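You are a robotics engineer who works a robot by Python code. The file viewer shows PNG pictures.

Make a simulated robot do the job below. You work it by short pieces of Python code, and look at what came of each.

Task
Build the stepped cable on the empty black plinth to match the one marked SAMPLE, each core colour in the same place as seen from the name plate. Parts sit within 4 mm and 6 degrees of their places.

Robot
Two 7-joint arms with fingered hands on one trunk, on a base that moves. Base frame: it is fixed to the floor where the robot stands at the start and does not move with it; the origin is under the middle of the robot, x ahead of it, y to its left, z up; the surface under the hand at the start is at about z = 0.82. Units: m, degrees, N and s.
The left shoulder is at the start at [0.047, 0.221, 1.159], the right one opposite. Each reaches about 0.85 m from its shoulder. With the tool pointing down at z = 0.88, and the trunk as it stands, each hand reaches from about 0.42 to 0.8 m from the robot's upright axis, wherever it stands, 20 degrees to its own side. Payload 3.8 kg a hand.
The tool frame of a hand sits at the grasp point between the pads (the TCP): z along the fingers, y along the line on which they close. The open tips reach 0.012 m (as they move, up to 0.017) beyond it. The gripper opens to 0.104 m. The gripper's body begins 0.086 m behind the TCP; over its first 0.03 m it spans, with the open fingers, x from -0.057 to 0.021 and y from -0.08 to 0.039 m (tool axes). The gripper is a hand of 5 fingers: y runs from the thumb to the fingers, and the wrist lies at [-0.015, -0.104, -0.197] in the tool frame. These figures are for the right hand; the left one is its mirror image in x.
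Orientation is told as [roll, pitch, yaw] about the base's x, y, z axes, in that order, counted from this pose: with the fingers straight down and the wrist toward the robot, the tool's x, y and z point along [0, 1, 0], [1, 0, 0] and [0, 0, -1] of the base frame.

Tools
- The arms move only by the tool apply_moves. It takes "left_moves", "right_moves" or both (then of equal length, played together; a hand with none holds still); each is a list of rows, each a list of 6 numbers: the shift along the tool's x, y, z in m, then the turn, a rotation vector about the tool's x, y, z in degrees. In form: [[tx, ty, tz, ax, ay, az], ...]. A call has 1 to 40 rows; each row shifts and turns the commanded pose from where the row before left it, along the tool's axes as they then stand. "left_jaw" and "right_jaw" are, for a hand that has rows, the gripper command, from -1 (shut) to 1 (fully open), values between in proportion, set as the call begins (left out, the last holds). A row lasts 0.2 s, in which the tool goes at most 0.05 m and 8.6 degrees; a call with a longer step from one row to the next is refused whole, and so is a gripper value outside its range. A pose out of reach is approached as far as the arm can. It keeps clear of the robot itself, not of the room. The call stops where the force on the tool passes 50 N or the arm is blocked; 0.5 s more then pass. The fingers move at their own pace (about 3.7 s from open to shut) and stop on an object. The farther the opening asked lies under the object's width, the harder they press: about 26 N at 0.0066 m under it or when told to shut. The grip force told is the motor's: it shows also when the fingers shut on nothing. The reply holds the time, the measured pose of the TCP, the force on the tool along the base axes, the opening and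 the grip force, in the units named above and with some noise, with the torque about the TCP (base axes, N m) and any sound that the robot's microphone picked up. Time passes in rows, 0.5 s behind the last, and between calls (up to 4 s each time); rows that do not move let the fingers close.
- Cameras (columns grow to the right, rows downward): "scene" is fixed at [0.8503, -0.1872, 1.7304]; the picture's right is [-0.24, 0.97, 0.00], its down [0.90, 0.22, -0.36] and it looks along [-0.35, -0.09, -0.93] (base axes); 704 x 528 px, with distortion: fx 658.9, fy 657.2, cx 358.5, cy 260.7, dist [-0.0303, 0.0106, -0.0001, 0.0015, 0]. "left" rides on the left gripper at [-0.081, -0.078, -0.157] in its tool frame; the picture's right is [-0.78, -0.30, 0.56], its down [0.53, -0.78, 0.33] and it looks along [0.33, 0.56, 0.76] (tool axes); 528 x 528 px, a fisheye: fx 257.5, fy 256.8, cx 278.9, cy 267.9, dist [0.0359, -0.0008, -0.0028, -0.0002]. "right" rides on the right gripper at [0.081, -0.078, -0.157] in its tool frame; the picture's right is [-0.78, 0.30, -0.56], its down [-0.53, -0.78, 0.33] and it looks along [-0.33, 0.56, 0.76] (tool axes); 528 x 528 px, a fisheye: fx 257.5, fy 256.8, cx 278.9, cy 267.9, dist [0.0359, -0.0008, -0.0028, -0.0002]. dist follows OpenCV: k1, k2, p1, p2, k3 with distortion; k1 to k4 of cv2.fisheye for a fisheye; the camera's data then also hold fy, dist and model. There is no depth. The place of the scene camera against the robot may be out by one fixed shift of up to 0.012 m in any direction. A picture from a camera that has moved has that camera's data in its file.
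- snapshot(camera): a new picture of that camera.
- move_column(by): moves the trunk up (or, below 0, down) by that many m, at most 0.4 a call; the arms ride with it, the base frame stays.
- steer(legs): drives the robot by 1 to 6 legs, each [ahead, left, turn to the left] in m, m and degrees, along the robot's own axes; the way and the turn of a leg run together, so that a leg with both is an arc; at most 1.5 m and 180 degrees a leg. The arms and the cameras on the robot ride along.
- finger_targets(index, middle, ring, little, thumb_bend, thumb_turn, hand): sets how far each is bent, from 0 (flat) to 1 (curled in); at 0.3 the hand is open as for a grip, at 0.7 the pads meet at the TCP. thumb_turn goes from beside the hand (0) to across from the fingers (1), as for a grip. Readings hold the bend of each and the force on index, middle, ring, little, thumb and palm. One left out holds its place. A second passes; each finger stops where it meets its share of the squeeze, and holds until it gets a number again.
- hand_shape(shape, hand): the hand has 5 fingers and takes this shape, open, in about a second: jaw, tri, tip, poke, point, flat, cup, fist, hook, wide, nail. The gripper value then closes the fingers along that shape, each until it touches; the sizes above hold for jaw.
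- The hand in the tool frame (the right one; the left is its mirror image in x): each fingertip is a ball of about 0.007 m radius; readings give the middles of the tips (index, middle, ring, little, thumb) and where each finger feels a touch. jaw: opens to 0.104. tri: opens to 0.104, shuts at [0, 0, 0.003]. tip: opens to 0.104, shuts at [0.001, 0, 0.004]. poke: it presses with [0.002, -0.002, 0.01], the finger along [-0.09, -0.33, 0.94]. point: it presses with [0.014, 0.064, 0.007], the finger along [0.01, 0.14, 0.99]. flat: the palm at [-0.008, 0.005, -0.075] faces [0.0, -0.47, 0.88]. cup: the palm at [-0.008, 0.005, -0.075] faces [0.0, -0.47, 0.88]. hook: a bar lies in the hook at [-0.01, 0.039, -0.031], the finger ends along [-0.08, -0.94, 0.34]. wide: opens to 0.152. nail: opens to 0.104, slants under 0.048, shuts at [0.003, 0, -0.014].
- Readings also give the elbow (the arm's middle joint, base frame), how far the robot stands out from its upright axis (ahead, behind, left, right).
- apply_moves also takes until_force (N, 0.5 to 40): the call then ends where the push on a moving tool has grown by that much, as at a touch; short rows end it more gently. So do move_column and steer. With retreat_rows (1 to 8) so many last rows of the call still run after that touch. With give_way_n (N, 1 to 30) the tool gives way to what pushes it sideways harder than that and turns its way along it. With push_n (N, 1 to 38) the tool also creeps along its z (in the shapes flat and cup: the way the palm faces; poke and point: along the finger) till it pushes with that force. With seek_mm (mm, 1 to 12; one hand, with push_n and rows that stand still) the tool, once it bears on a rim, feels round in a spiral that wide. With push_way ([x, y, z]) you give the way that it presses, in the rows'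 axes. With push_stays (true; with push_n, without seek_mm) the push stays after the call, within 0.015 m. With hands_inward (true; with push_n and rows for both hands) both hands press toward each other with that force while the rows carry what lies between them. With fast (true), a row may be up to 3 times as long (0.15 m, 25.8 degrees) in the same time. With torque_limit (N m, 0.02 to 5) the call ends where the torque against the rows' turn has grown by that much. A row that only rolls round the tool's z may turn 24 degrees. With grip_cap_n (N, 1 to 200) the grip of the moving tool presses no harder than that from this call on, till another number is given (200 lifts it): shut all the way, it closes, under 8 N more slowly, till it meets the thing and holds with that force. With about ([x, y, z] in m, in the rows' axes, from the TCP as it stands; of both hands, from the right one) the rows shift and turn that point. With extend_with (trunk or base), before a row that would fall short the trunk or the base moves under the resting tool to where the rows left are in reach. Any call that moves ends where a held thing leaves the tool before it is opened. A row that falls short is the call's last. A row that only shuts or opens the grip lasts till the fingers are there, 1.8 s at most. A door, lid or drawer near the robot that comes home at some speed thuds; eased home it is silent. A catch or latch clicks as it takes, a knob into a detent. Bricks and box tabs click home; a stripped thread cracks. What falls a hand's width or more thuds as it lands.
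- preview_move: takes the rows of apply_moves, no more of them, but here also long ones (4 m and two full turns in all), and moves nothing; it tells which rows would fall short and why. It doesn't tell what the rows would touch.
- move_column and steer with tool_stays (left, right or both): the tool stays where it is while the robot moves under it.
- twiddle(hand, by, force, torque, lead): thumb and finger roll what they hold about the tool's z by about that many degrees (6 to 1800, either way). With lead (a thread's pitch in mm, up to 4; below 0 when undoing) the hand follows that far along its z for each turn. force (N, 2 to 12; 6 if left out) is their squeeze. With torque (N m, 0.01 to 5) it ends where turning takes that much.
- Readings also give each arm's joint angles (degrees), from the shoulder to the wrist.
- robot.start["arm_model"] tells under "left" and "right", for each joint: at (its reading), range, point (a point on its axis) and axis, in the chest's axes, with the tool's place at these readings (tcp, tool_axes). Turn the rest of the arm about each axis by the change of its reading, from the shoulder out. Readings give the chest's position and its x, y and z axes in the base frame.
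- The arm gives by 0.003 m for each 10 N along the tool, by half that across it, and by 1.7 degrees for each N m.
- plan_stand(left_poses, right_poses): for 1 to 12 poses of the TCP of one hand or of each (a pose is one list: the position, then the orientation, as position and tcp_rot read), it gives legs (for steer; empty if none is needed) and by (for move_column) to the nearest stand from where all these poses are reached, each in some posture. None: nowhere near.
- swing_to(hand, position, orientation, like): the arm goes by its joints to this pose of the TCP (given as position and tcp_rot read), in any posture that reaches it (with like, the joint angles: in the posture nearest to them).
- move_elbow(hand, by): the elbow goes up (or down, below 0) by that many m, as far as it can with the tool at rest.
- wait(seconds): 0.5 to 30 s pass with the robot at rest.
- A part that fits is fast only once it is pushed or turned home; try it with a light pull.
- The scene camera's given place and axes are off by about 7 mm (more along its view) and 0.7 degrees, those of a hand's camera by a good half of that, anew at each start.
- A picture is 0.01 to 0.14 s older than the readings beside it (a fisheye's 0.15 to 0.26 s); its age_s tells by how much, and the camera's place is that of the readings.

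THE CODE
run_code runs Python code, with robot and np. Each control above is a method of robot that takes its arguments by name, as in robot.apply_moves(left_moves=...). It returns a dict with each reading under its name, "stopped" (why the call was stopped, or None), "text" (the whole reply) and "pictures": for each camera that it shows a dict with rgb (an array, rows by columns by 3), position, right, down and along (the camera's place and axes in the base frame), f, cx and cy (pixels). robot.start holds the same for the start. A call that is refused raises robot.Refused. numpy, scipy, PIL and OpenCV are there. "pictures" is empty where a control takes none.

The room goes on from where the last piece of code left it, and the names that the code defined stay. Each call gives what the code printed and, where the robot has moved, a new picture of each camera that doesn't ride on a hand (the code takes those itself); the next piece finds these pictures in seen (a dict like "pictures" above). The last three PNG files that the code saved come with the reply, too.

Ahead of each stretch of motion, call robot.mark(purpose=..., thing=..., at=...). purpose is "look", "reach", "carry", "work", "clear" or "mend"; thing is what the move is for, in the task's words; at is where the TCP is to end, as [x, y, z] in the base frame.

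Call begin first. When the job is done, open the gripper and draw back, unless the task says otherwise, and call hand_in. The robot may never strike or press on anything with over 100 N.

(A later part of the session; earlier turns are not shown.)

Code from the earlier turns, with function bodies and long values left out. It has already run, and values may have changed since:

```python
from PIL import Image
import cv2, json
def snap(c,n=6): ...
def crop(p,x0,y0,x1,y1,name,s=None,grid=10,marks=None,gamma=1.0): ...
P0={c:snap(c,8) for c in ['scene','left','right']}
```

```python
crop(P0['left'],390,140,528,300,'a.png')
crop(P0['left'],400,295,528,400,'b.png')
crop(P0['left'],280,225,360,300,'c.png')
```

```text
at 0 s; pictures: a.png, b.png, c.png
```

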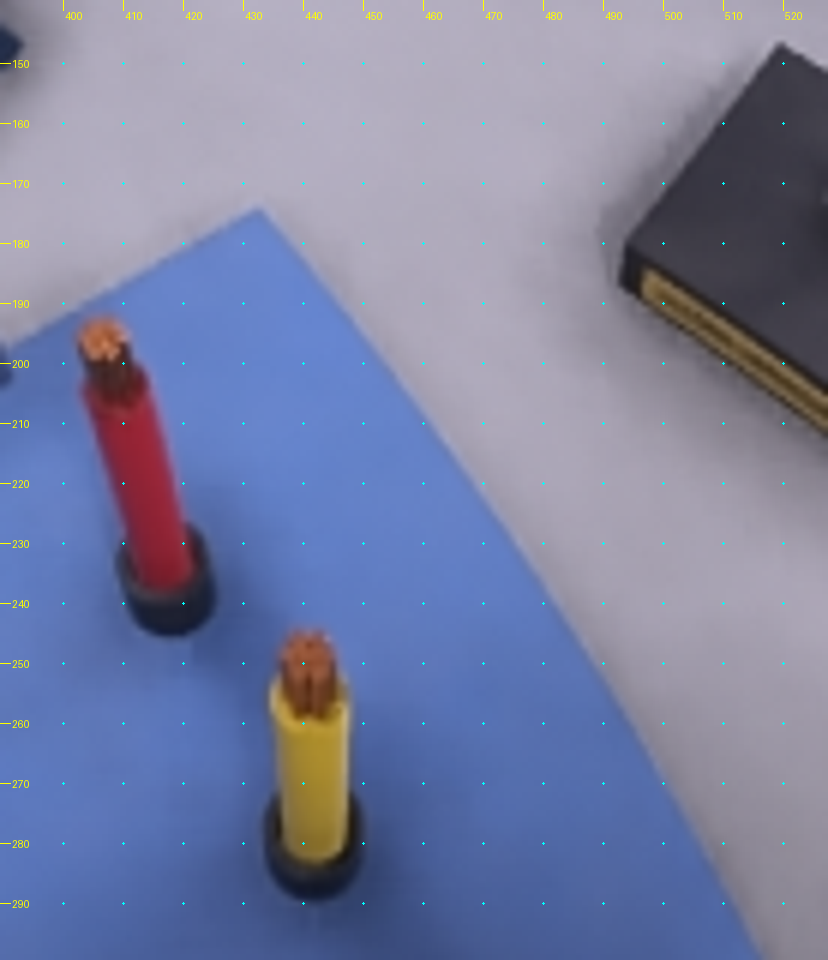

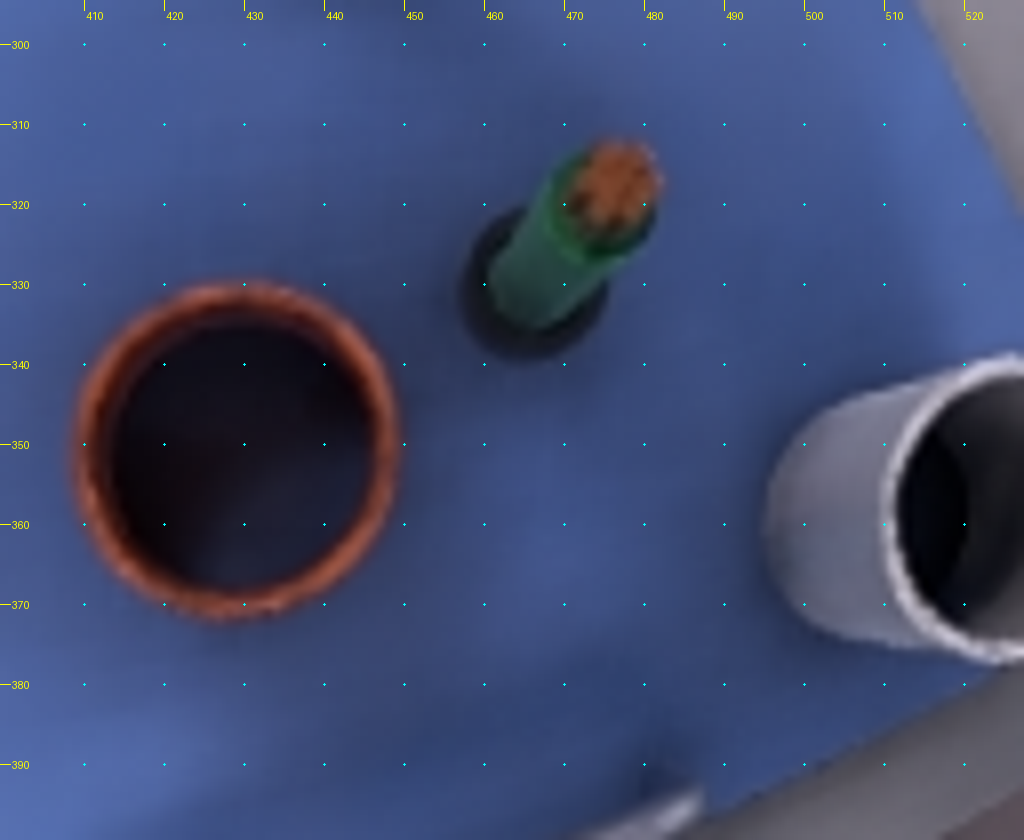

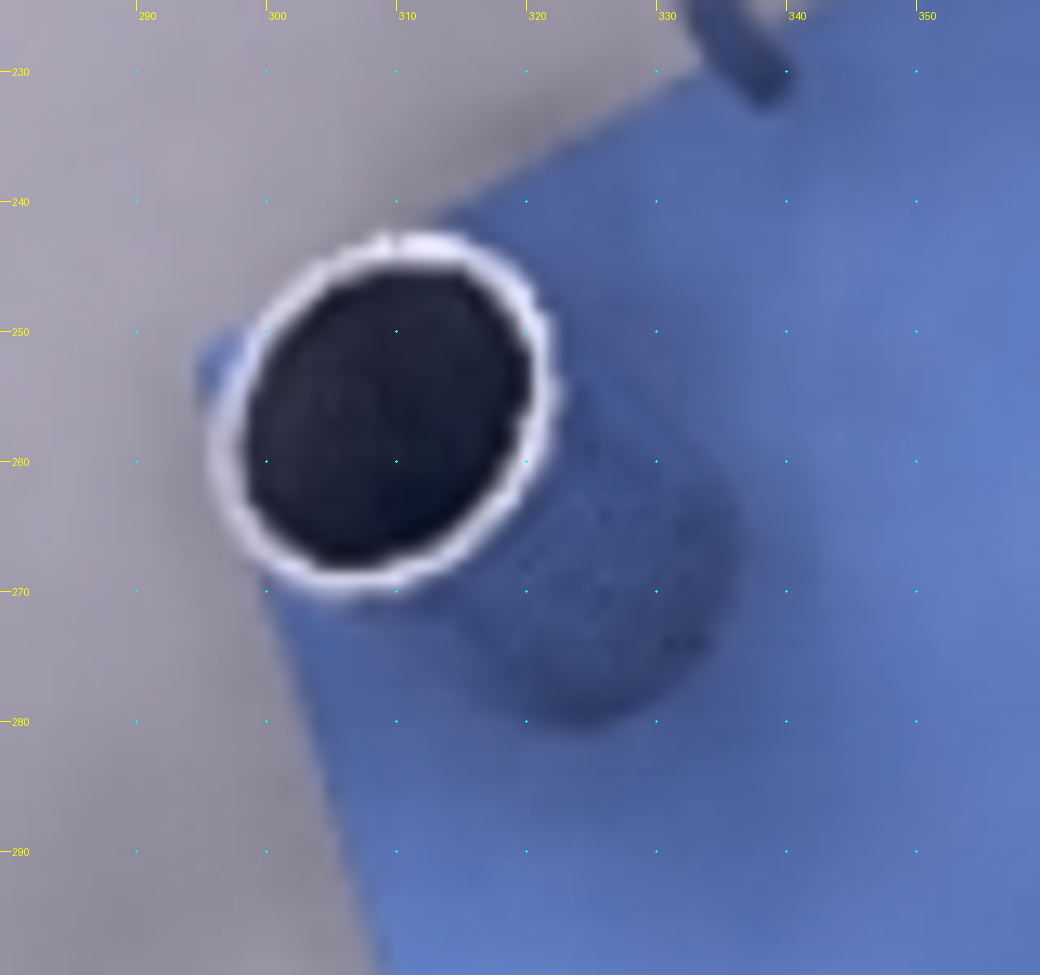

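```python
from scipy.spatial.transform import Rotation as Rot
from scipy.optimize import least_squares
np.set_printoptions(precision=4,suppress=True,linewidth=160)
CAL={c:np.zeros(6) for c in ['scene','left','right']}
for c in P0: P0[c]['cam']=c
def campose(p,cal=None):
    if cal is None: cal=CAL[p['cam']]
    R=np.array([p['right'],p['down'],p['along']]).T
    U,_,Vt=np.linalg.svd(R); R=U@Vt
    return p['position']+R@cal[:3], R@Rot.from_rotvec(cal[3:]).as_matrix()
def proj(p,X,cal=None):
    t,R=campose(p,cal)
    X=np.atleast_2d(X); Y=(X-t)@R
    k=p['dist']
    if p['model']=='fisheye':
        r=np.hypot(Y[:,0],Y[:,1]); th=np.arctan2(r,Y[:,2])
        td=th*(1+k[0]*th**2+k[1]*th**4+k[2]*th**6+k[3]*th**8)
        x=Y[:,0]/r*td; y=Y[:,1]/r*td
    else:
        a=Y[:,0]/Y[:,2]; b=Y[:,1]/Y[:,2]; r2=a*a+b*b
        g=1+k[0]*r2+k[1]*r2**2+k[4]*r2**3
        x=a*g+2*k[2]*a*b+k[3]*(r2+2*a*a); y=b*g+k[2]*(r2+2*b*b)+2*k[3]*a*b
    return np.stack([p['f']*x+p['cx'],p['fy']*y+p['cy']],1)
def ray(p,uv,cal=None):
    t,R=campose(p,cal)
    K=np.array([[p['f'],0,p['cx']],[0,p['fy'],p['cy']],[0,0,1]])
    uv=np.array(uv,float).reshape(-1,1,2)
    if p['model']=='fisheye': n=cv2.fisheye.undistortPoints(uv,K,np.array(p['dist']))
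    else: n=cv2.undistortPoints(uv,K,np.array(p['dist']))
    n=n.reshape(-1,2); d=np.c_[n,np.ones(len(n))]@R.T
    return t,d/np.linalg.norm(d,axis=1)[:,None]
def onz(p,uv,z):
    t,d=ray(p,uv); return np.squeeze(t+d*((z-t[2])/d[:,2])[:,None])
OBS=[]
def add(p,**kw):
    for k,v in kw.items(): OBS.append((p,k,np.array(v[:2],float),v[2] if len(v)>2 else 0.4))
add(P0['scene'],G=(455.9,208.5),Y=(434.1,269.4),R=(410.1,334.9),W=(433.6,171.4),O=(490.9,250.6),A=(537.6,429.1),
    pR=(232.3,277.9),pG=(243.0,284.6),pY=(230.9,290.4),c00=(204.3,251.5),c01=(278.6,254.7),c11=(271.3,326.6),c10=(194.5,322.8),
    sR=(283.5,127.4),sG=(293.5,135.8),sY=(280.1,139.1),s00=(267.8,148.4),t00=(403.1,169.6,.7),t10=(306,410,1))
add(P0['right'],G=(70.8,190.8),Y=(120.9,153.8),R=(162.6,127.6),W=(60,269.8,.6),O=(49,204.8,.6),A=(105.1,98.2),
    pG=(241.8,254.8),pY=(249.8,253.8),pR=(247.9,262.5),c11=(225.2,226.7),c10=(270,247.8),c00=(262,293.7),
    sG=(210,319.3),sY=(224.5,318.3),sR=(219.3,332.8),s00=(205.7,378.7),t00=(80.7,329.8,.7),t10=(212.9,181.6,.7))
add(P0['left'],R=(406.7,196),Y=(440.8,248.8),G=(477.3,316.9),O=(429.1,350.8),A=(309,256.3),t10=(432.8,174,.7),c10=(519.3,146.5),c11=(493.3,179.7))
SAMEZ=[['G','Y','R'],['pG','pY','pR'],['c00','c01','c10','c11','s00'],['sR','sG','sY'],['t00','t10']]
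PT={}
def bundle(extra=None,verbose=True):
    names=sorted({o[1] for o in OBS}); cams=['scene','left','right']
    for o in OBS:
        if o[1] not in PT: PT[o[1]]=onz(o[0],o[2],0.87)
    x0=np.concatenate([CAL[c] for c in cams]+[PT[n] for n in names])
    def un(x): return {c:x[6*i:6*i+6] for i,c in enumerate(cams)},{n:x[18+3*i:21+3*i] for i,n in enumerate(names)}
    def f(x):
        cal,pt=un(x); r=[]
        for p,n,uv,s in OBS: r+=list((proj(p,pt[n],cal[p['cam']])[0]-uv)/s)
        for c in cams:
            sp,sa=(0.007,0.5) if c=='scene' else (0.0025,0.3)
            r+=list(cal[c][:3]/sp)+list(cal[c][3:]/np.radians(sa))
        for g in SAMEZ:
            z=np.array([pt[n][2] for n in g]); r+=list((z-z.mean())/0.0002)
        if extra: r+=list(extra(cal,pt))
        return np.array(r)
    s=least_squares(f,x0,x_scale=0.001)
    cal,pt=un(s.x); CAL.update(cal); PT.update(pt)
    sd=np.sqrt(np.diag(np.linalg.inv(s.jac.T@s.jac))); sc,sp=un(sd)
    if verbose:
        print('cost',2*s.cost,len(s.fun)-len(x0))
        for c in cams: print(c,cal[c][:3]*1000,np.degrees(cal[c][3:]),sc[c][:3]*1000)
        for n in names: print(n,pt[n],(sp[n]*1000).round(1))
        for i,o in enumerate(OBS):
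            if np.abs(s.fun[2*i:2*i+2]).max()>2: print('resid',o[0]['cam'],o[1],s.fun[2*i:2*i+2]*o[3])
bundle()
```

```text
cost 22.039014382958364 49
scene [ 6.2826 10.6093 -4.2915] [ 0.3489  0.4132 -0.905 ] [3.4084 3.9995 5.4317]
left [ 2.8174 -1.9276 -1.0862] [-0.022   0.036   0.2003] [1.9636 1.9166 1.9158]
right [-2.2348 -0.3464 -1.6035] [-0.1101  0.1195  0.0019] [1.9025 2.1661 1.8364]
A [0.6965 0.0222 0.8895] [3.3 3.1 4.4]
G [ 0.4578 -0.1412  0.9617] [2.  2.1 3.5]
O [ 0.4594 -0.0749  0.864 ] [2.2 2.5 4.6]
R [ 0.6381 -0.161   0.9617] [2.8 2.2 3.5]
W [ 0.3817 -0.1806  0.9118] [2.1 2.2 4.1]
Y [ 0.5481 -0.1509  0.9617] [2.3 2.1 3.5]
c00 [ 0.5555 -0.4786  0.837 ] [2.6 3.6 4.8]
c01 [ 0.5325 -0.3718  0.837 ] [2.5 2.9 4.8]
c10 [ 0.6619 -0.4561  0.8371] [3.2 3.5 4.8]
c11 [ 0.6399 -0.3497  0.837 ] [3.  2.8 4.8]
pG [ 0.595  -0.4035  0.8528] [2.7 3.  4.6]
pR [ 0.5889 -0.4213  0.8527] [2.7 3.1 4.6]
pY [ 0.6076 -0.4172  0.8528] [2.8 3.1 4.6]
s00 [ 0.3637 -0.441   0.837 ] [2.4 3.2 4.8]
sG [ 0.414  -0.373   0.9765] [2.  2.6 3.5]
sR [ 0.405  -0.3897  0.9765] [2.  2.7 3.5]
sY [ 0.4238 -0.3885  0.9765] [2.1 2.7 3.5]
t00 [ 0.337  -0.2289  0.8202] [2.5 2.4 5.2]
t10 [ 0.7371 -0.2728  0.8202] [3.8 2.8 5.2]
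at 0 s; pictures: none, as the robot has not moved
```

```python
def circ(c,r,z=None,n=48,axis=None):
    a=np.linspace(0,2*np.pi,n+1); c=np.array(c,float).copy()
    if z is not None: c[2]=z
    if axis is None: e1,e2=np.array([1,0,0.]),np.array([0,1.,0])
    else:
        e1=np.cross([0,1,0],axis); e1/=np.linalg.norm(e1); e2=np.cross(axis,e1); e2/=np.linalg.norm(e2)
    return c+r*(np.outer(np.cos(a),e1)+np.outer(np.sin(a),e2))
from scipy.ndimage import map_coordinates
def radial(p,c,rs):
    out=[]
    for r in rs:
        uv=proj(p,circ(c,r,n=96))
        out.append([map_coordinates(p['rgb'][:,:,k].astype(float),[uv[:,1],uv[:,0]],order=1).mean() for k in range(3)])
    return np.array(out)
for n,r0 in [('W',0.022),('A',0.026),('O',0.030)]:
    rs=np.arange(r0-0.004,r0+0.0041,0.0005)
    print(n,(rs*1000).round(1)); print(radial(P0['scene'],PT[n],rs)[:,0].round(0))
p=P0['scene']
m=[]
for n in 'GYR':
    m+=[proj(p,circ(PT[n],0.006)),proj(p,circ(PT[n],0.0085,PT[n][2]-0.022)),proj(p,circ(PT[n],0.0085,0.841)),proj(p,circ(PT[n],0.014,0.841)),proj(p,circ(PT[n],0.014,0.821))]
for n,r in [('W',0.0233),('A',0.0272),('O',0.031)]:
    m+=[proj(p,circ(PT[n],r)),proj(p,circ(PT[n],r,0.821))]
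crop(p,395,150,525,290,'a.png',marks=m); crop(p,370,255,470,380,'b.png',marks=m)
p=P0['right'];m=[]
for n in 'GYR':
    m+=[proj(p,circ(PT[n],0.006)),proj(p,circ(PT[n],0.0085,PT[n][2]-0.022)),proj(p,circ(PT[n],0.0085,0.841)),proj(p,circ(PT[n],0.014,0.841)),proj(p,circ(PT[n],0.014,0.821))]
for n,r in [('W',0.0233),('A',0.0272),('O',0.031)]:
    m+=[proj(p,circ(PT[n],r)),proj(p,circ(PT[n],r,0.821))]
crop(p,80,85,220,220,'c.png',marks=m)
```

```text
W [18.  18.5 19.  19.5 20.  20.5 21.  21.5 22.  22.5 23.  23.5 24.  24.5 25.  25.5 26. ]
[ 47.  50.  59.  76.  99. 123. 142. 152. 152. 141. 124. 107.  95.  88.  84.  83.  82.]
A [22.  22.5 23.  23.5 24.  24.5 25.  25.5 26.  26.5 27.  27.5 28.  28.5 29.  29.5 30. ]
[ 18.  23.  37.  64.  96. 122. 132. 127. 112.  94.  78.  70.  67.  66.  66.  66.  66.]
O [26.  26.5 27.  27.5 28.  28.5 29.  29.5 30.  30.5 31.  31.5 32.  32.5 33.  33.5 34. ]
[ 61.  73.  86.  99. 108. 112. 112. 109. 103.  95.  88.  82.  77.  74.  71.  69.  68.]
at 0 s; pictures: a.png, b.png, c.png
```

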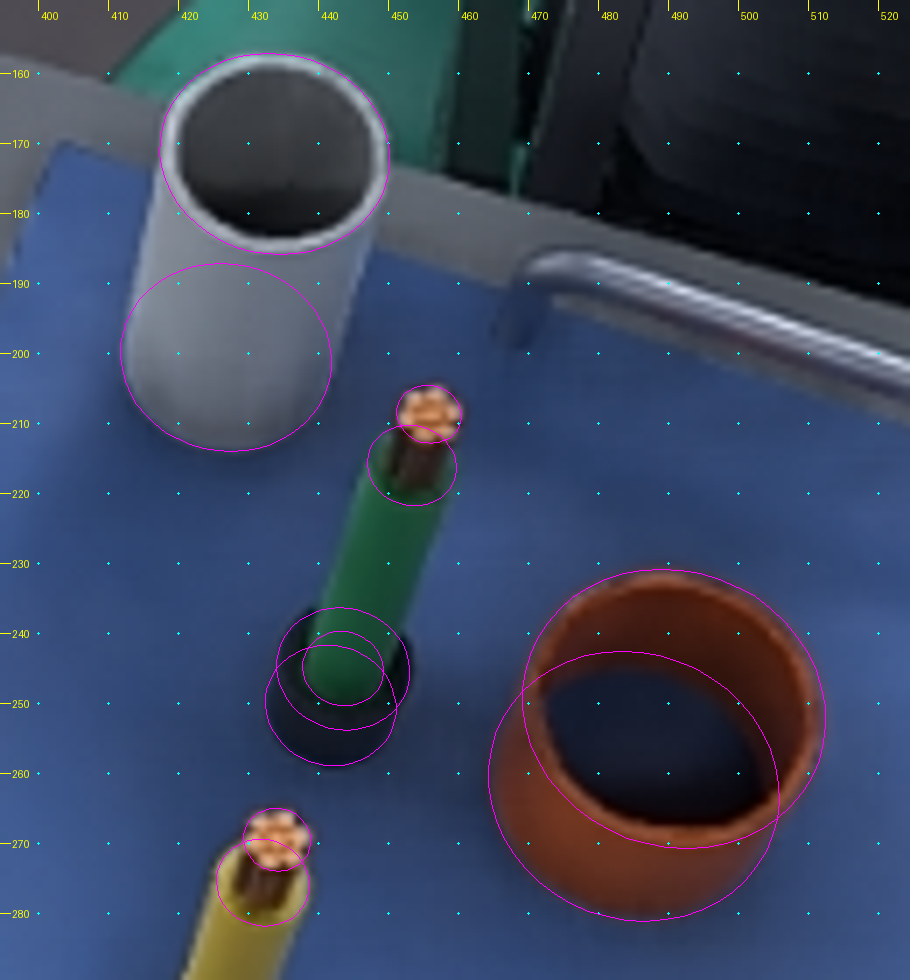

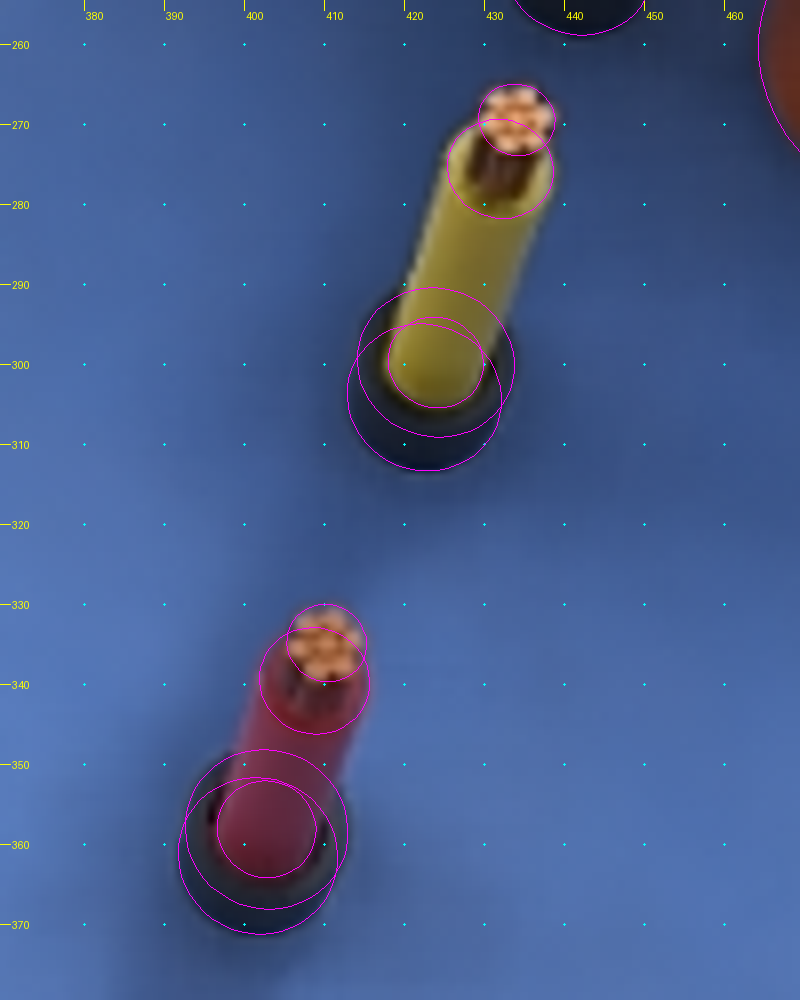

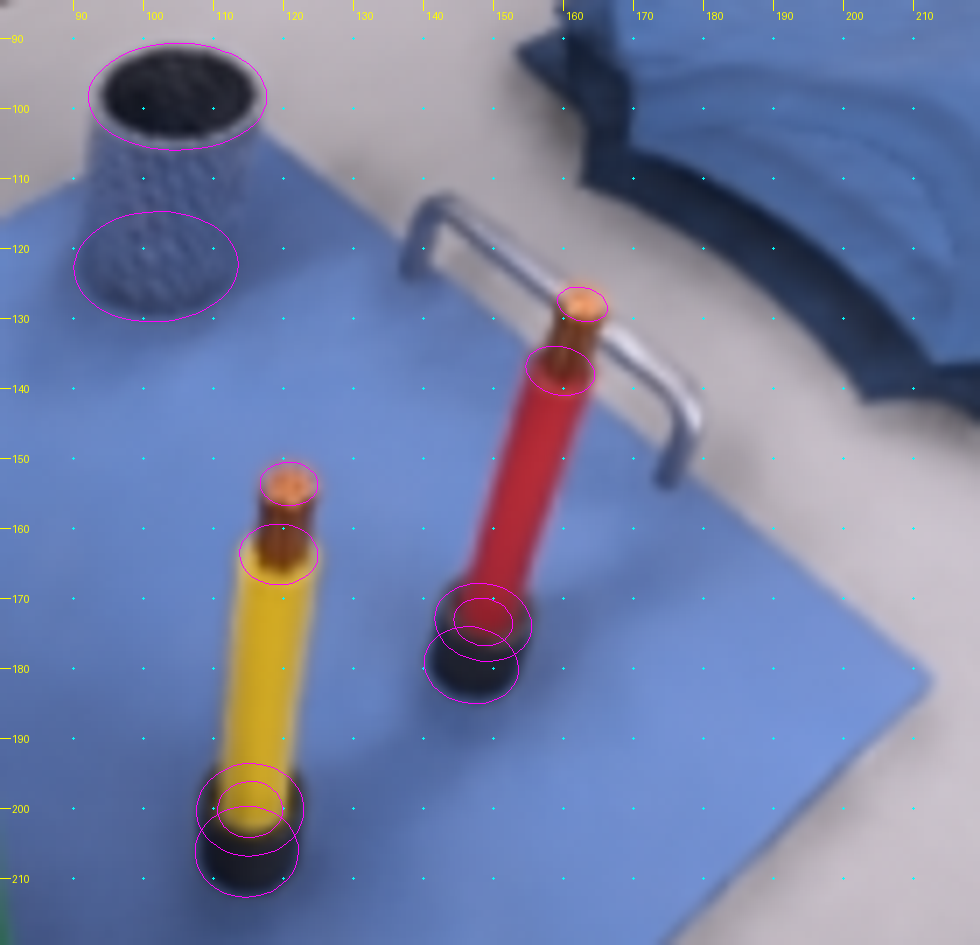

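```python
R0=np.array([[0,1,0],[1,0,0],[0,0,-1.]]).T
def Rof(rpy): return Rot.from_euler('xyz',rpy,degrees=True).as_matrix()@R0
def rpyof(R): return Rot.from_matrix(R@R0.T).as_euler('xyz',degrees=True)
ST=dict(robot.start)
def pose(h='right',s=None):
    s=s or ST
    return np.array(s[h+'_position'],float),Rof(s[h+'_tcp_rot'])
def tips(h='right',s=None):
    s=s or ST
    p,R=pose(h,s); return p+np.array(s[h+'_fingertips'])@R.T
def sph(p,X,r):
    t,_=campose(p); a=(X-t)/np.linalg.norm(X-t); return proj(p,circ(X,r,axis=a))
p=P0['right']; crop(p,225,215,385,415,'a.png',marks=[sph(p,X,0.007) for X in tips()],gamma=.7)
p=P0['scene']; crop(p,195,50,300,135,'b.png',marks=[sph(p,X,0.007) for X in tips()],gamma=.7)
crop(p,575,215,680,310,'c.png',marks=[sph(p,X,0.007) for X in tips('left')],gamma=.7)
def rows_from(poses,p,R):
    rows=[]
    for q,Q in poses:
        rows.append([float(v) for v in np.r_[R.T@(q-p),Rot.from_matrix(R.T@Q).as_rotvec(degrees=True)]]); p,R=q,Q
    return rows
def prev(lst,h='right'):
    rows=rows_from([(np.array(l[:3]),Rof([0,0,l[3]])) for l in lst],*pose(h))
    print(robot.preview_move(**{h+'_moves':rows})['text'])
prev([[0.638,-0.161,1.0,0],[0.638,-0.161,0.955,0],[0.589,-0.421,0.97,0],[0.548,-0.151,0.955,-10],[0.607,-0.417,0.97,-40],[0.458,-0.141,0.955,30],[0.595,-0.403,0.97,38],[0.382,-0.18,0.9,0]])
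prev([[0.42,0.33,1.11,0]],'left')
print(robot.plan_stand(right_poses=[[0.382,-0.18,0.9,0,0,0],[0.697,0.022,0.875,0,0,20],[0.459,-0.075,0.85,0,0,20],[0.597,-0.414,0.87,0,0,0],[0.597,-0.414,1.07,0,0,0]])['text'])
```

```text
right hand would fall short: row 8 (row 8: joint 4 at its end (1 is at the shoulder); short by 0.012 m and 1.0 degrees; the last pose is in reach with the trunk moved by 0.05 m; with extend_with the robot looks for a place from which the rows are in reach)
right fingertips at the last pose, as now bent (base frame): [[0.441, -0.173, 0.898], [0.442, -0.19, 0.897], [0.442, -0.207, 0.901], [0.44, -0.222, 0.92], [0.324, -0.179, 0.899]]
every row is in reach
left fingertips at the last pose, as now bent (base frame): [[0.478, 0.324, 1.107], [0.479, 0.341, 1.106], [0.48, 0.358, 1.11], [0.477, 0.373, 1.129], [0.361, 0.33, 1.108]]
legs: [[0.0, 0.0, 15.0]]
by: 0.1
at 0 s; pictures: scene, a.png, b.png, c.png
```

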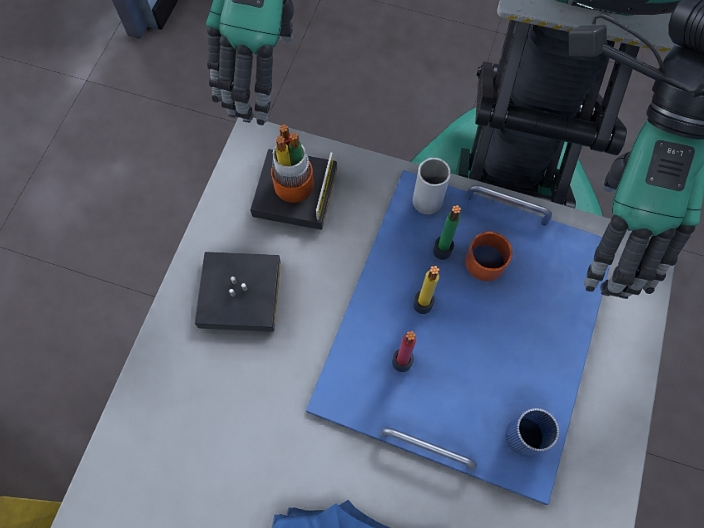

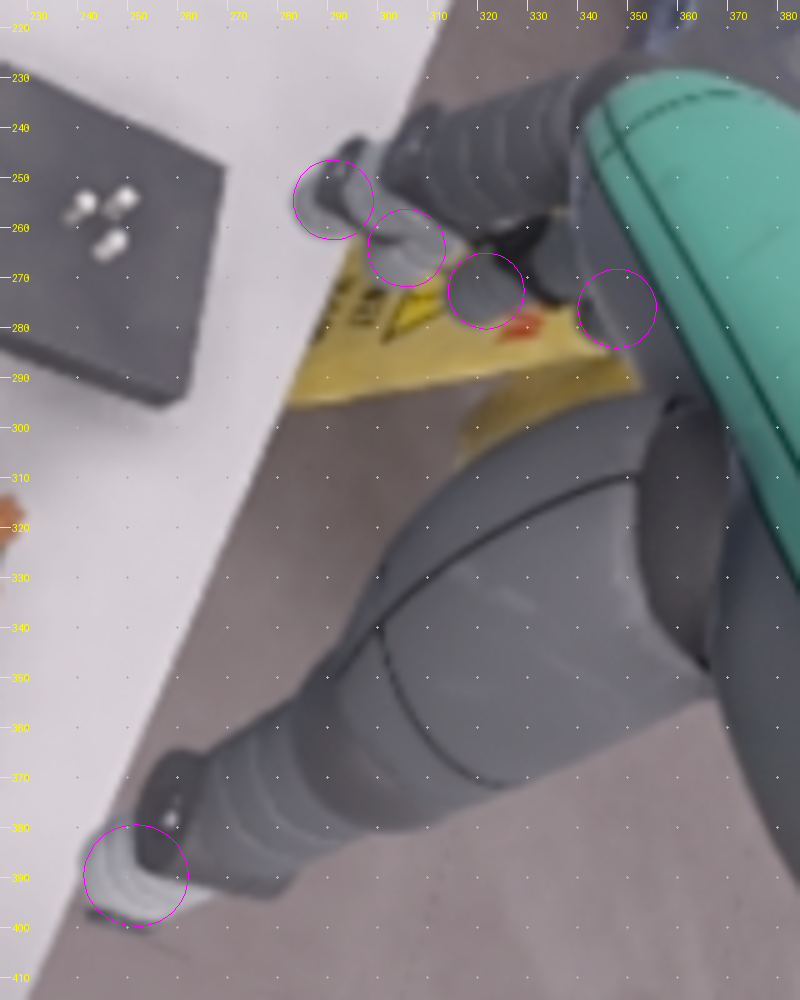

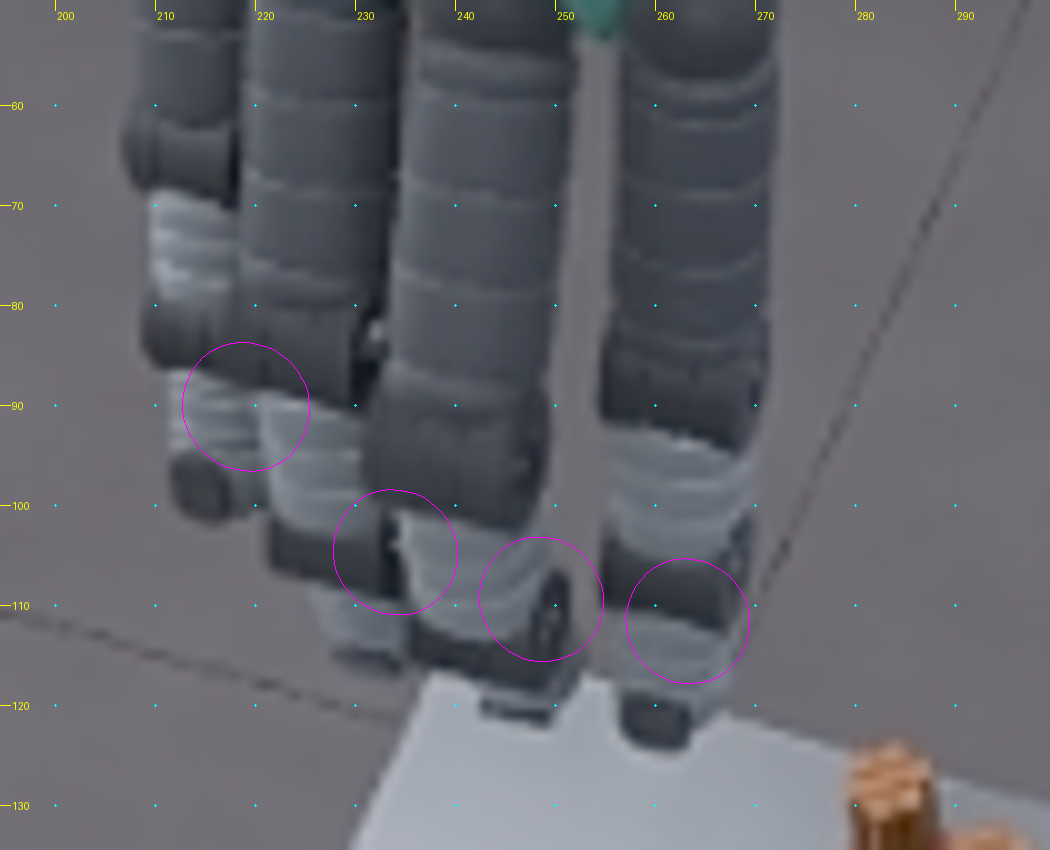

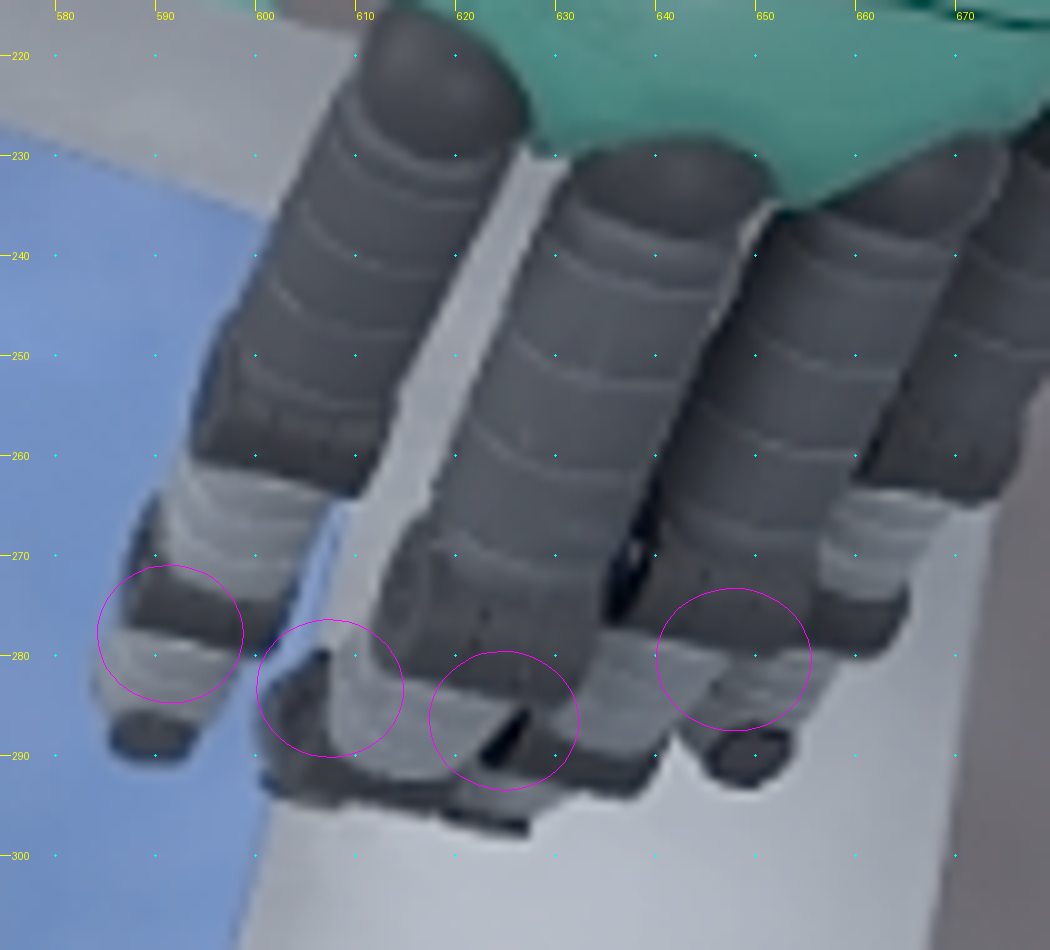

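```python
from scipy.interpolate import PchipInterpolator
KEYS=['clock','right_position','right_tcp_rot','right_contact_force','right_ft_torque','right_gripper_width','right_grip_force','right_finger forces','right_fingertips','right_joint angles','right_elbow']
def upd(r,full=False):
    global LAST
    LAST=r
    ST.update({k:v for k,v in r.items() if k!='pictures'})
    if full: print(r['text'])
    else:
        print('stopped:',r['stopped'])
        for l in r['text'].split('\n'):
            if not l.startswith(('left_','trunk','stands','chest axes','right_shape')): print(l)
    return r
def jaw(w): return float(np.clip(2*w/0.104-1,-1,1))
def path(way,h='right',n=None,step=0.03,start=None):
    # way: list of [x,y,z,roll,pitch,yaw]; smooth spline, eased at both ends
    s0=np.r_[ST[h+'_position'],ST[h+'_tcp_rot']] if start is None else np.array(start,float)
    W=np.vstack([s0]+[np.array(w,float) for w in way])
    d=np.maximum(np.linalg.norm(np.diff(W[:,:3],axis=0),axis=1),np.linalg.norm(np.diff(W[:,3:],axis=0),axis=1)*0.05/8.6*0.7)+1e-6
    s=np.r_[0,np.cumsum(d)]; f=PchipInterpolator(s,W)
    if n is None: n=int(min(40,max(2,np.ceil(1.5*s[-1]/step))))
    u=np.arange(1,n+1)/n; u=u*u*(3-2*u)
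    Q=f(u*s[-1])
    return rows_from([(q[:3],Rof(q[3:])) for q in Q],s0[:3],Rof(s0[3:]))
def look(n=6,cams=('scene','right')):
    P={}
    for c in cams:
        P[c]=snap(c,n); P[c]['cam']=c
    return P
tgt=[0.638,-0.159,0.995]
robot.mark(purpose='reach',thing='red core',at=[0.638,-0.159,0.955])
upd(robot.hand_shape(shape='tri',hand='right'))
rr=path([[0.60,-0.19,1.05,0,0,0],tgt+[0,0,0]],n=18)
ll=path([[0.43,0.33,1.11,0,0,0]],'left',n=18)
r=upd(robot.apply_moves(right_moves=rr,left_moves=ll,right_jaw=jaw(0.036)),True)
P1=look()
p=P1['right']
m=[sph(p,X,0.007) for X in tips()]+[proj(p,circ(PT[n],0.006)) for n in 'RYG']
crop(p,0,0,528,528,'a.png',marks=m,grid=50); crop(p,200,230,380,410,'b.png',marks=m)
```

```text
stopped: None
clock: 0.9
right_position: [0.4043, -0.3911, 1.0986]
right_tcp_rot: [0.0, 0.1, 0.0]
right_contact_force: [1.0, -0.2, 0.2]
right_ft_torque: [0.0, -0.03, -0.02]
right_gripper_width: 0.1019
right_grip_force: 0.0
right_bend: [0.31, 0.3, 0.92, 0.92, 0.3, 0.97]
right_finger forces: [0.1, 0.0, 0.0, 0.1, 0.0, 0.0]
right_fingertips: [[0.0081, 0.0572, 0.0027], [-0.009, 0.0591, 0.0044], [-0.0256, -0.0081, -0.0493], [-0.0361, -0.0085, -0.0554], [0.0003, -0.0592, 0.0023]]
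right_joint angles: [50.0, 117.4, -27.8, 124.4, 103.2, -58.2, 22.5]
right_elbow: [-0.0173, -0.4877, 1.2656]
robot x, y, heading: [-0.0023, -0.0015, -0.0]
chest position: [0.006, 0.0001, 1.1637]
clock: 5.0
left_position: [0.4308, 0.3298, 1.1086]
left_tcp_rot: [0.0, 0.1, 0.1]
left_contact_force: [-0.2, -0.2, -0.1]
left_ft_torque: [0.03, -0.01, -0.02]
left_gripper_width: 0.1038
left_grip_force: 0.1
left_shape: jaw
left_bend: [0.3, 0.3, 0.3, 0.3, 0.3, 0.97]
left_finger forces: [0.1, 0.1, 0.0, 0.1, 0.1, 0.0]
left_fingertips: [[-0.0057, 0.0583, 0.0034], [0.0113, 0.0594, 0.0049], [0.0276, 0.0602, 0.001], [0.0423, 0.057, -0.0186], [0.0004, -0.0593, 0.0021]]
left_joint angles: [76.0, 89.3, -40.4, 125.2, 84.4, -83.2, 36.0]
left_elbow: [0.074, 0.5147, 1.1725]
right_position: [0.6389, -0.1587, 0.996]
right_tcp_rot: [0.0, 0.1, 0.0]
right_contact_force: [0.3, -0.1, -0.4]
right_ft_torque: [-0.03, 0.01, 0.01]
right_gripper_width: 0.0356
right_grip_force: 0.2
right_shape: tri
right_bend: [0.56, 0.56, 0.95, 0.96, 0.56, 1.0]
right_finger forces: [0.0, 0.0, 0.1, 0.0, 0.1, 0.0]
right_fingertips: [[0.0082, 0.0248, 0.0037], [-0.0088, 0.0245, 0.0038], [-0.025, -0.0072, -0.0549], [-0.0361, -0.0082, -0.062], [0.0003, -0.0261, 0.0039]]
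right_joint angles: [-52.8, 146.2, 53.4, 86.8, 84.9, -49.3, 56.9]
right_elbow: [0.2785, -0.3615, 1.2713]
left joints allow a turn about the tool's z of: [110.0, -40.0]
right joints allow a turn about the tool's z of: [20.0, -60.0]
trunk travel left (down, up): [-0.236, 0.22]
robot x, y, heading: [-0.0023, -0.0015, -0.0]
stands out: [0.701, 0.316, 0.579, 0.444]
chest position: [0.0062, 0.0002, 1.1633]
chest axes: [[0.9917, 0.0, -0.1285], [0.0, 1.0, 0.0], [0.1285, 0.0, 0.9917]]
at 5 s; pictures: scene, a.png, b.png
```

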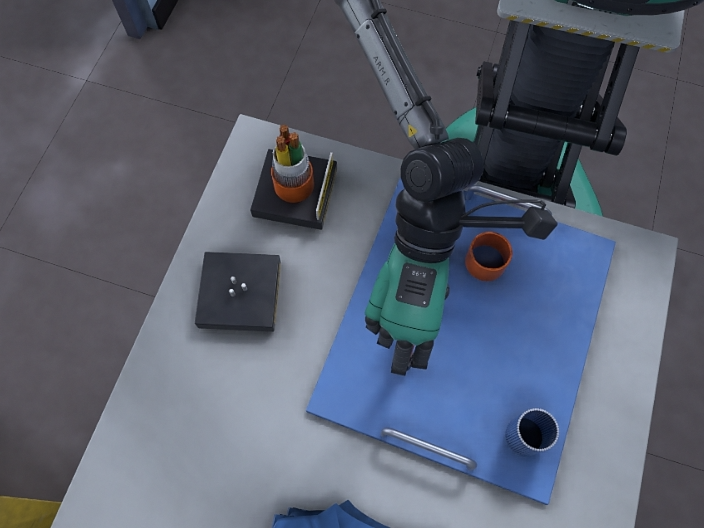

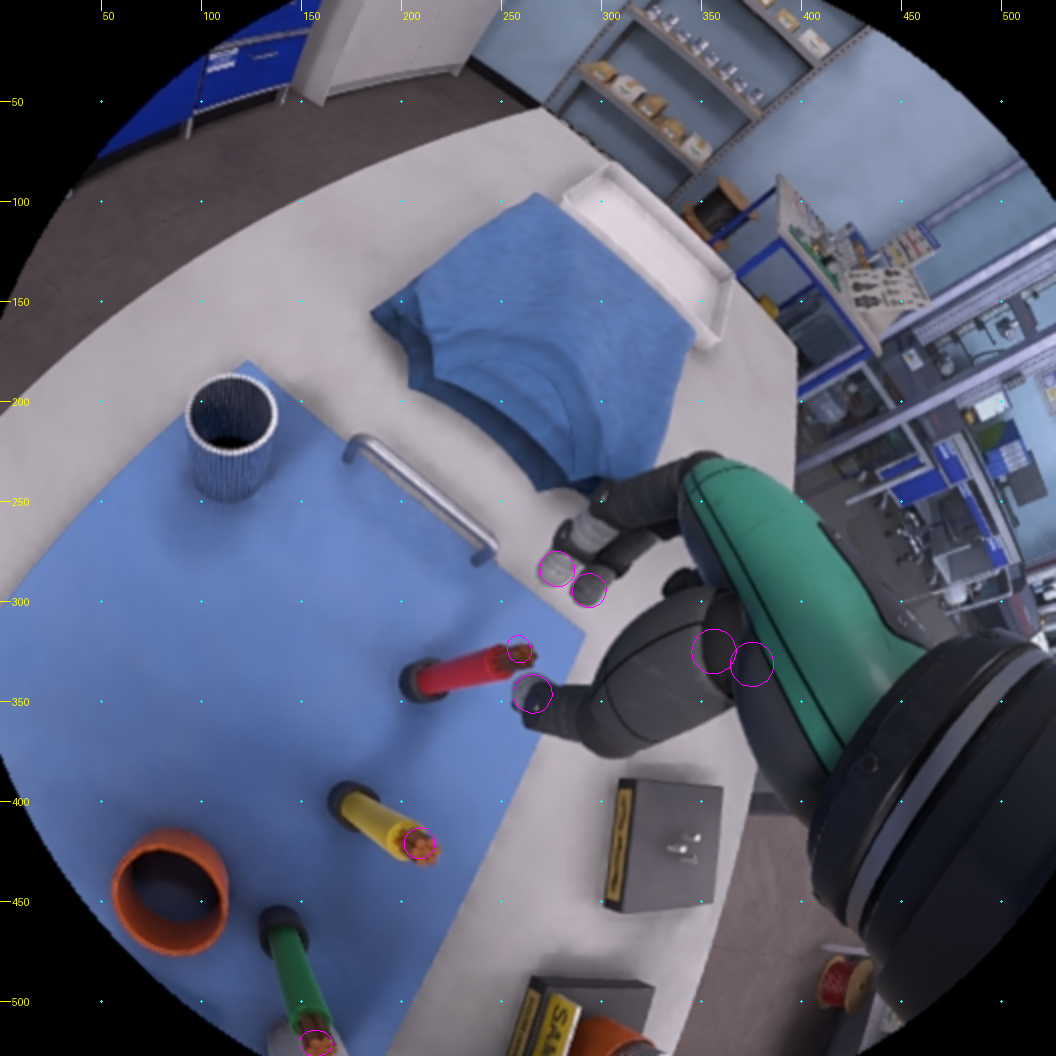

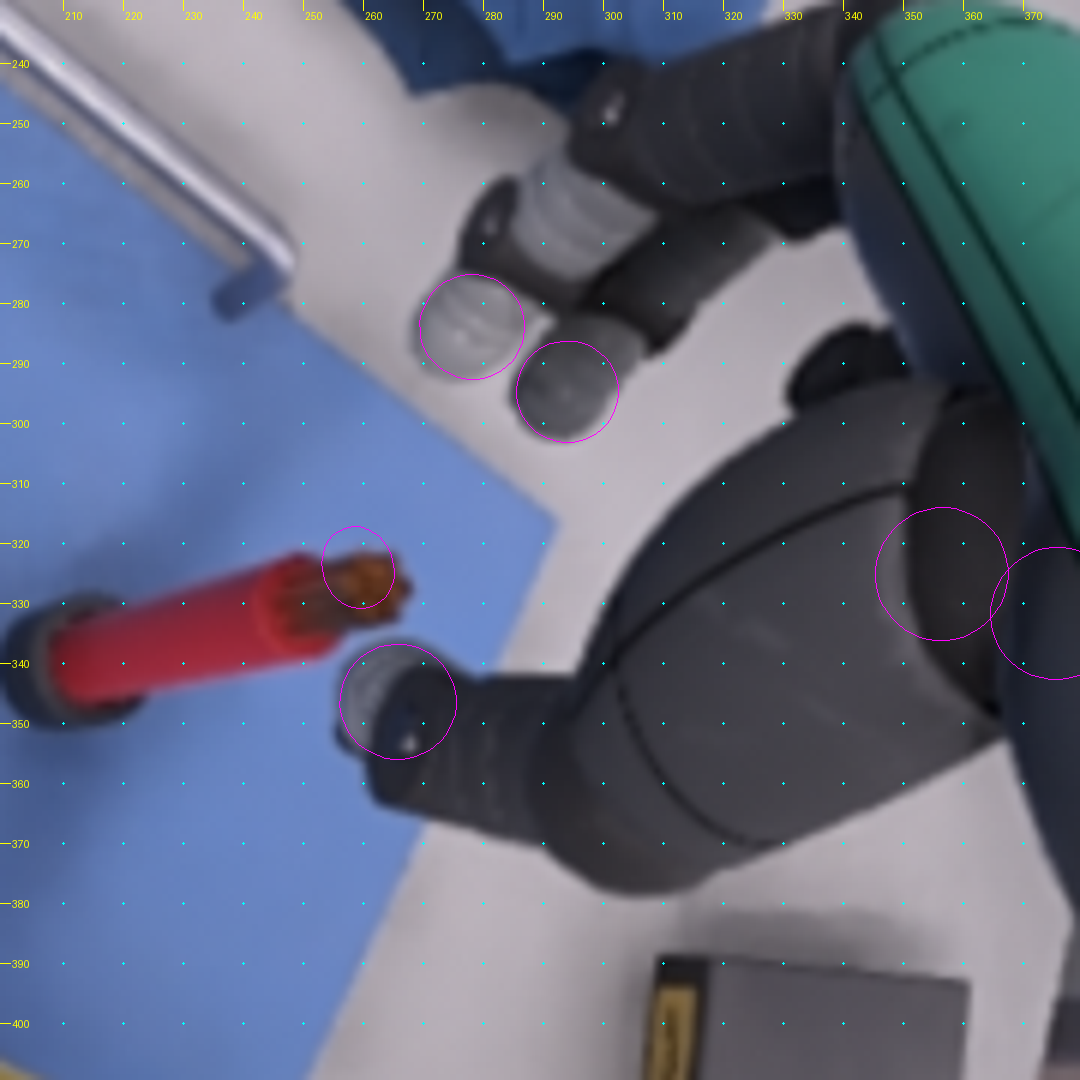

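```python
def sheet(p,names,name,half=12,s=10,gamma=0.8,cols=4):
    from PIL import ImageDraw
    w=(2*half+1)*s; rows=(len(names)+cols-1)//cols
    S=Image.new('RGB',(cols*(w+4),rows*(w+4)))
    im=np.pad(p['rgb'],((60,60),(60,60),(0,0)))
    im=(255*(im/255.)**gamma).astype(np.uint8)
    info={}
    for i,n in enumerate(names):
        uv=proj(p,PT[n])[0]; u,v=np.round(uv).astype(int)
        sub=im[v+60-half:v+61+half,u+60-half:u+61+half]
        I=Image.fromarray(sub).resize((w,w),Image.BICUBIC); d=ImageDraw.Draw(I)
        X,Y=(uv[0]-u+half+.5)*s,(uv[1]-v+half+.5)*s
        d.line([(X-4,Y),(X+4,Y)],fill=(255,0,255)); d.line([(X,Y-4),(X,Y+4)],fill=(255,0,255)); d.text((2,2),n,fill=(255,255,0))
        ox,oy=(i%cols)*(w+4),(i//cols)*(w+4)
        S.paste(I,(ox,oy)); info[n]=(u-half-.5-ox/s,v-half-.5-oy/s,s)
    S.save(name); p['sheet']=info
def addsheet(p,**kw):
    for n,v in kw.items():
        a,b,s=p['sheet'][n]; add(p,**{n:(a+v[0]/s,b+v[1]/s)+tuple(v[2:])})
sheet(P1['right'],['R','Y','G','t10','c00','c01','c10','c11','pG'],'a.png')
crop(P1['right'],80,170,150,260,'b.png'); crop(P1['right'],45,405,125,485,'c.png')
```

```text
at 5 s; pictures: a.png, b.png, c.png
```

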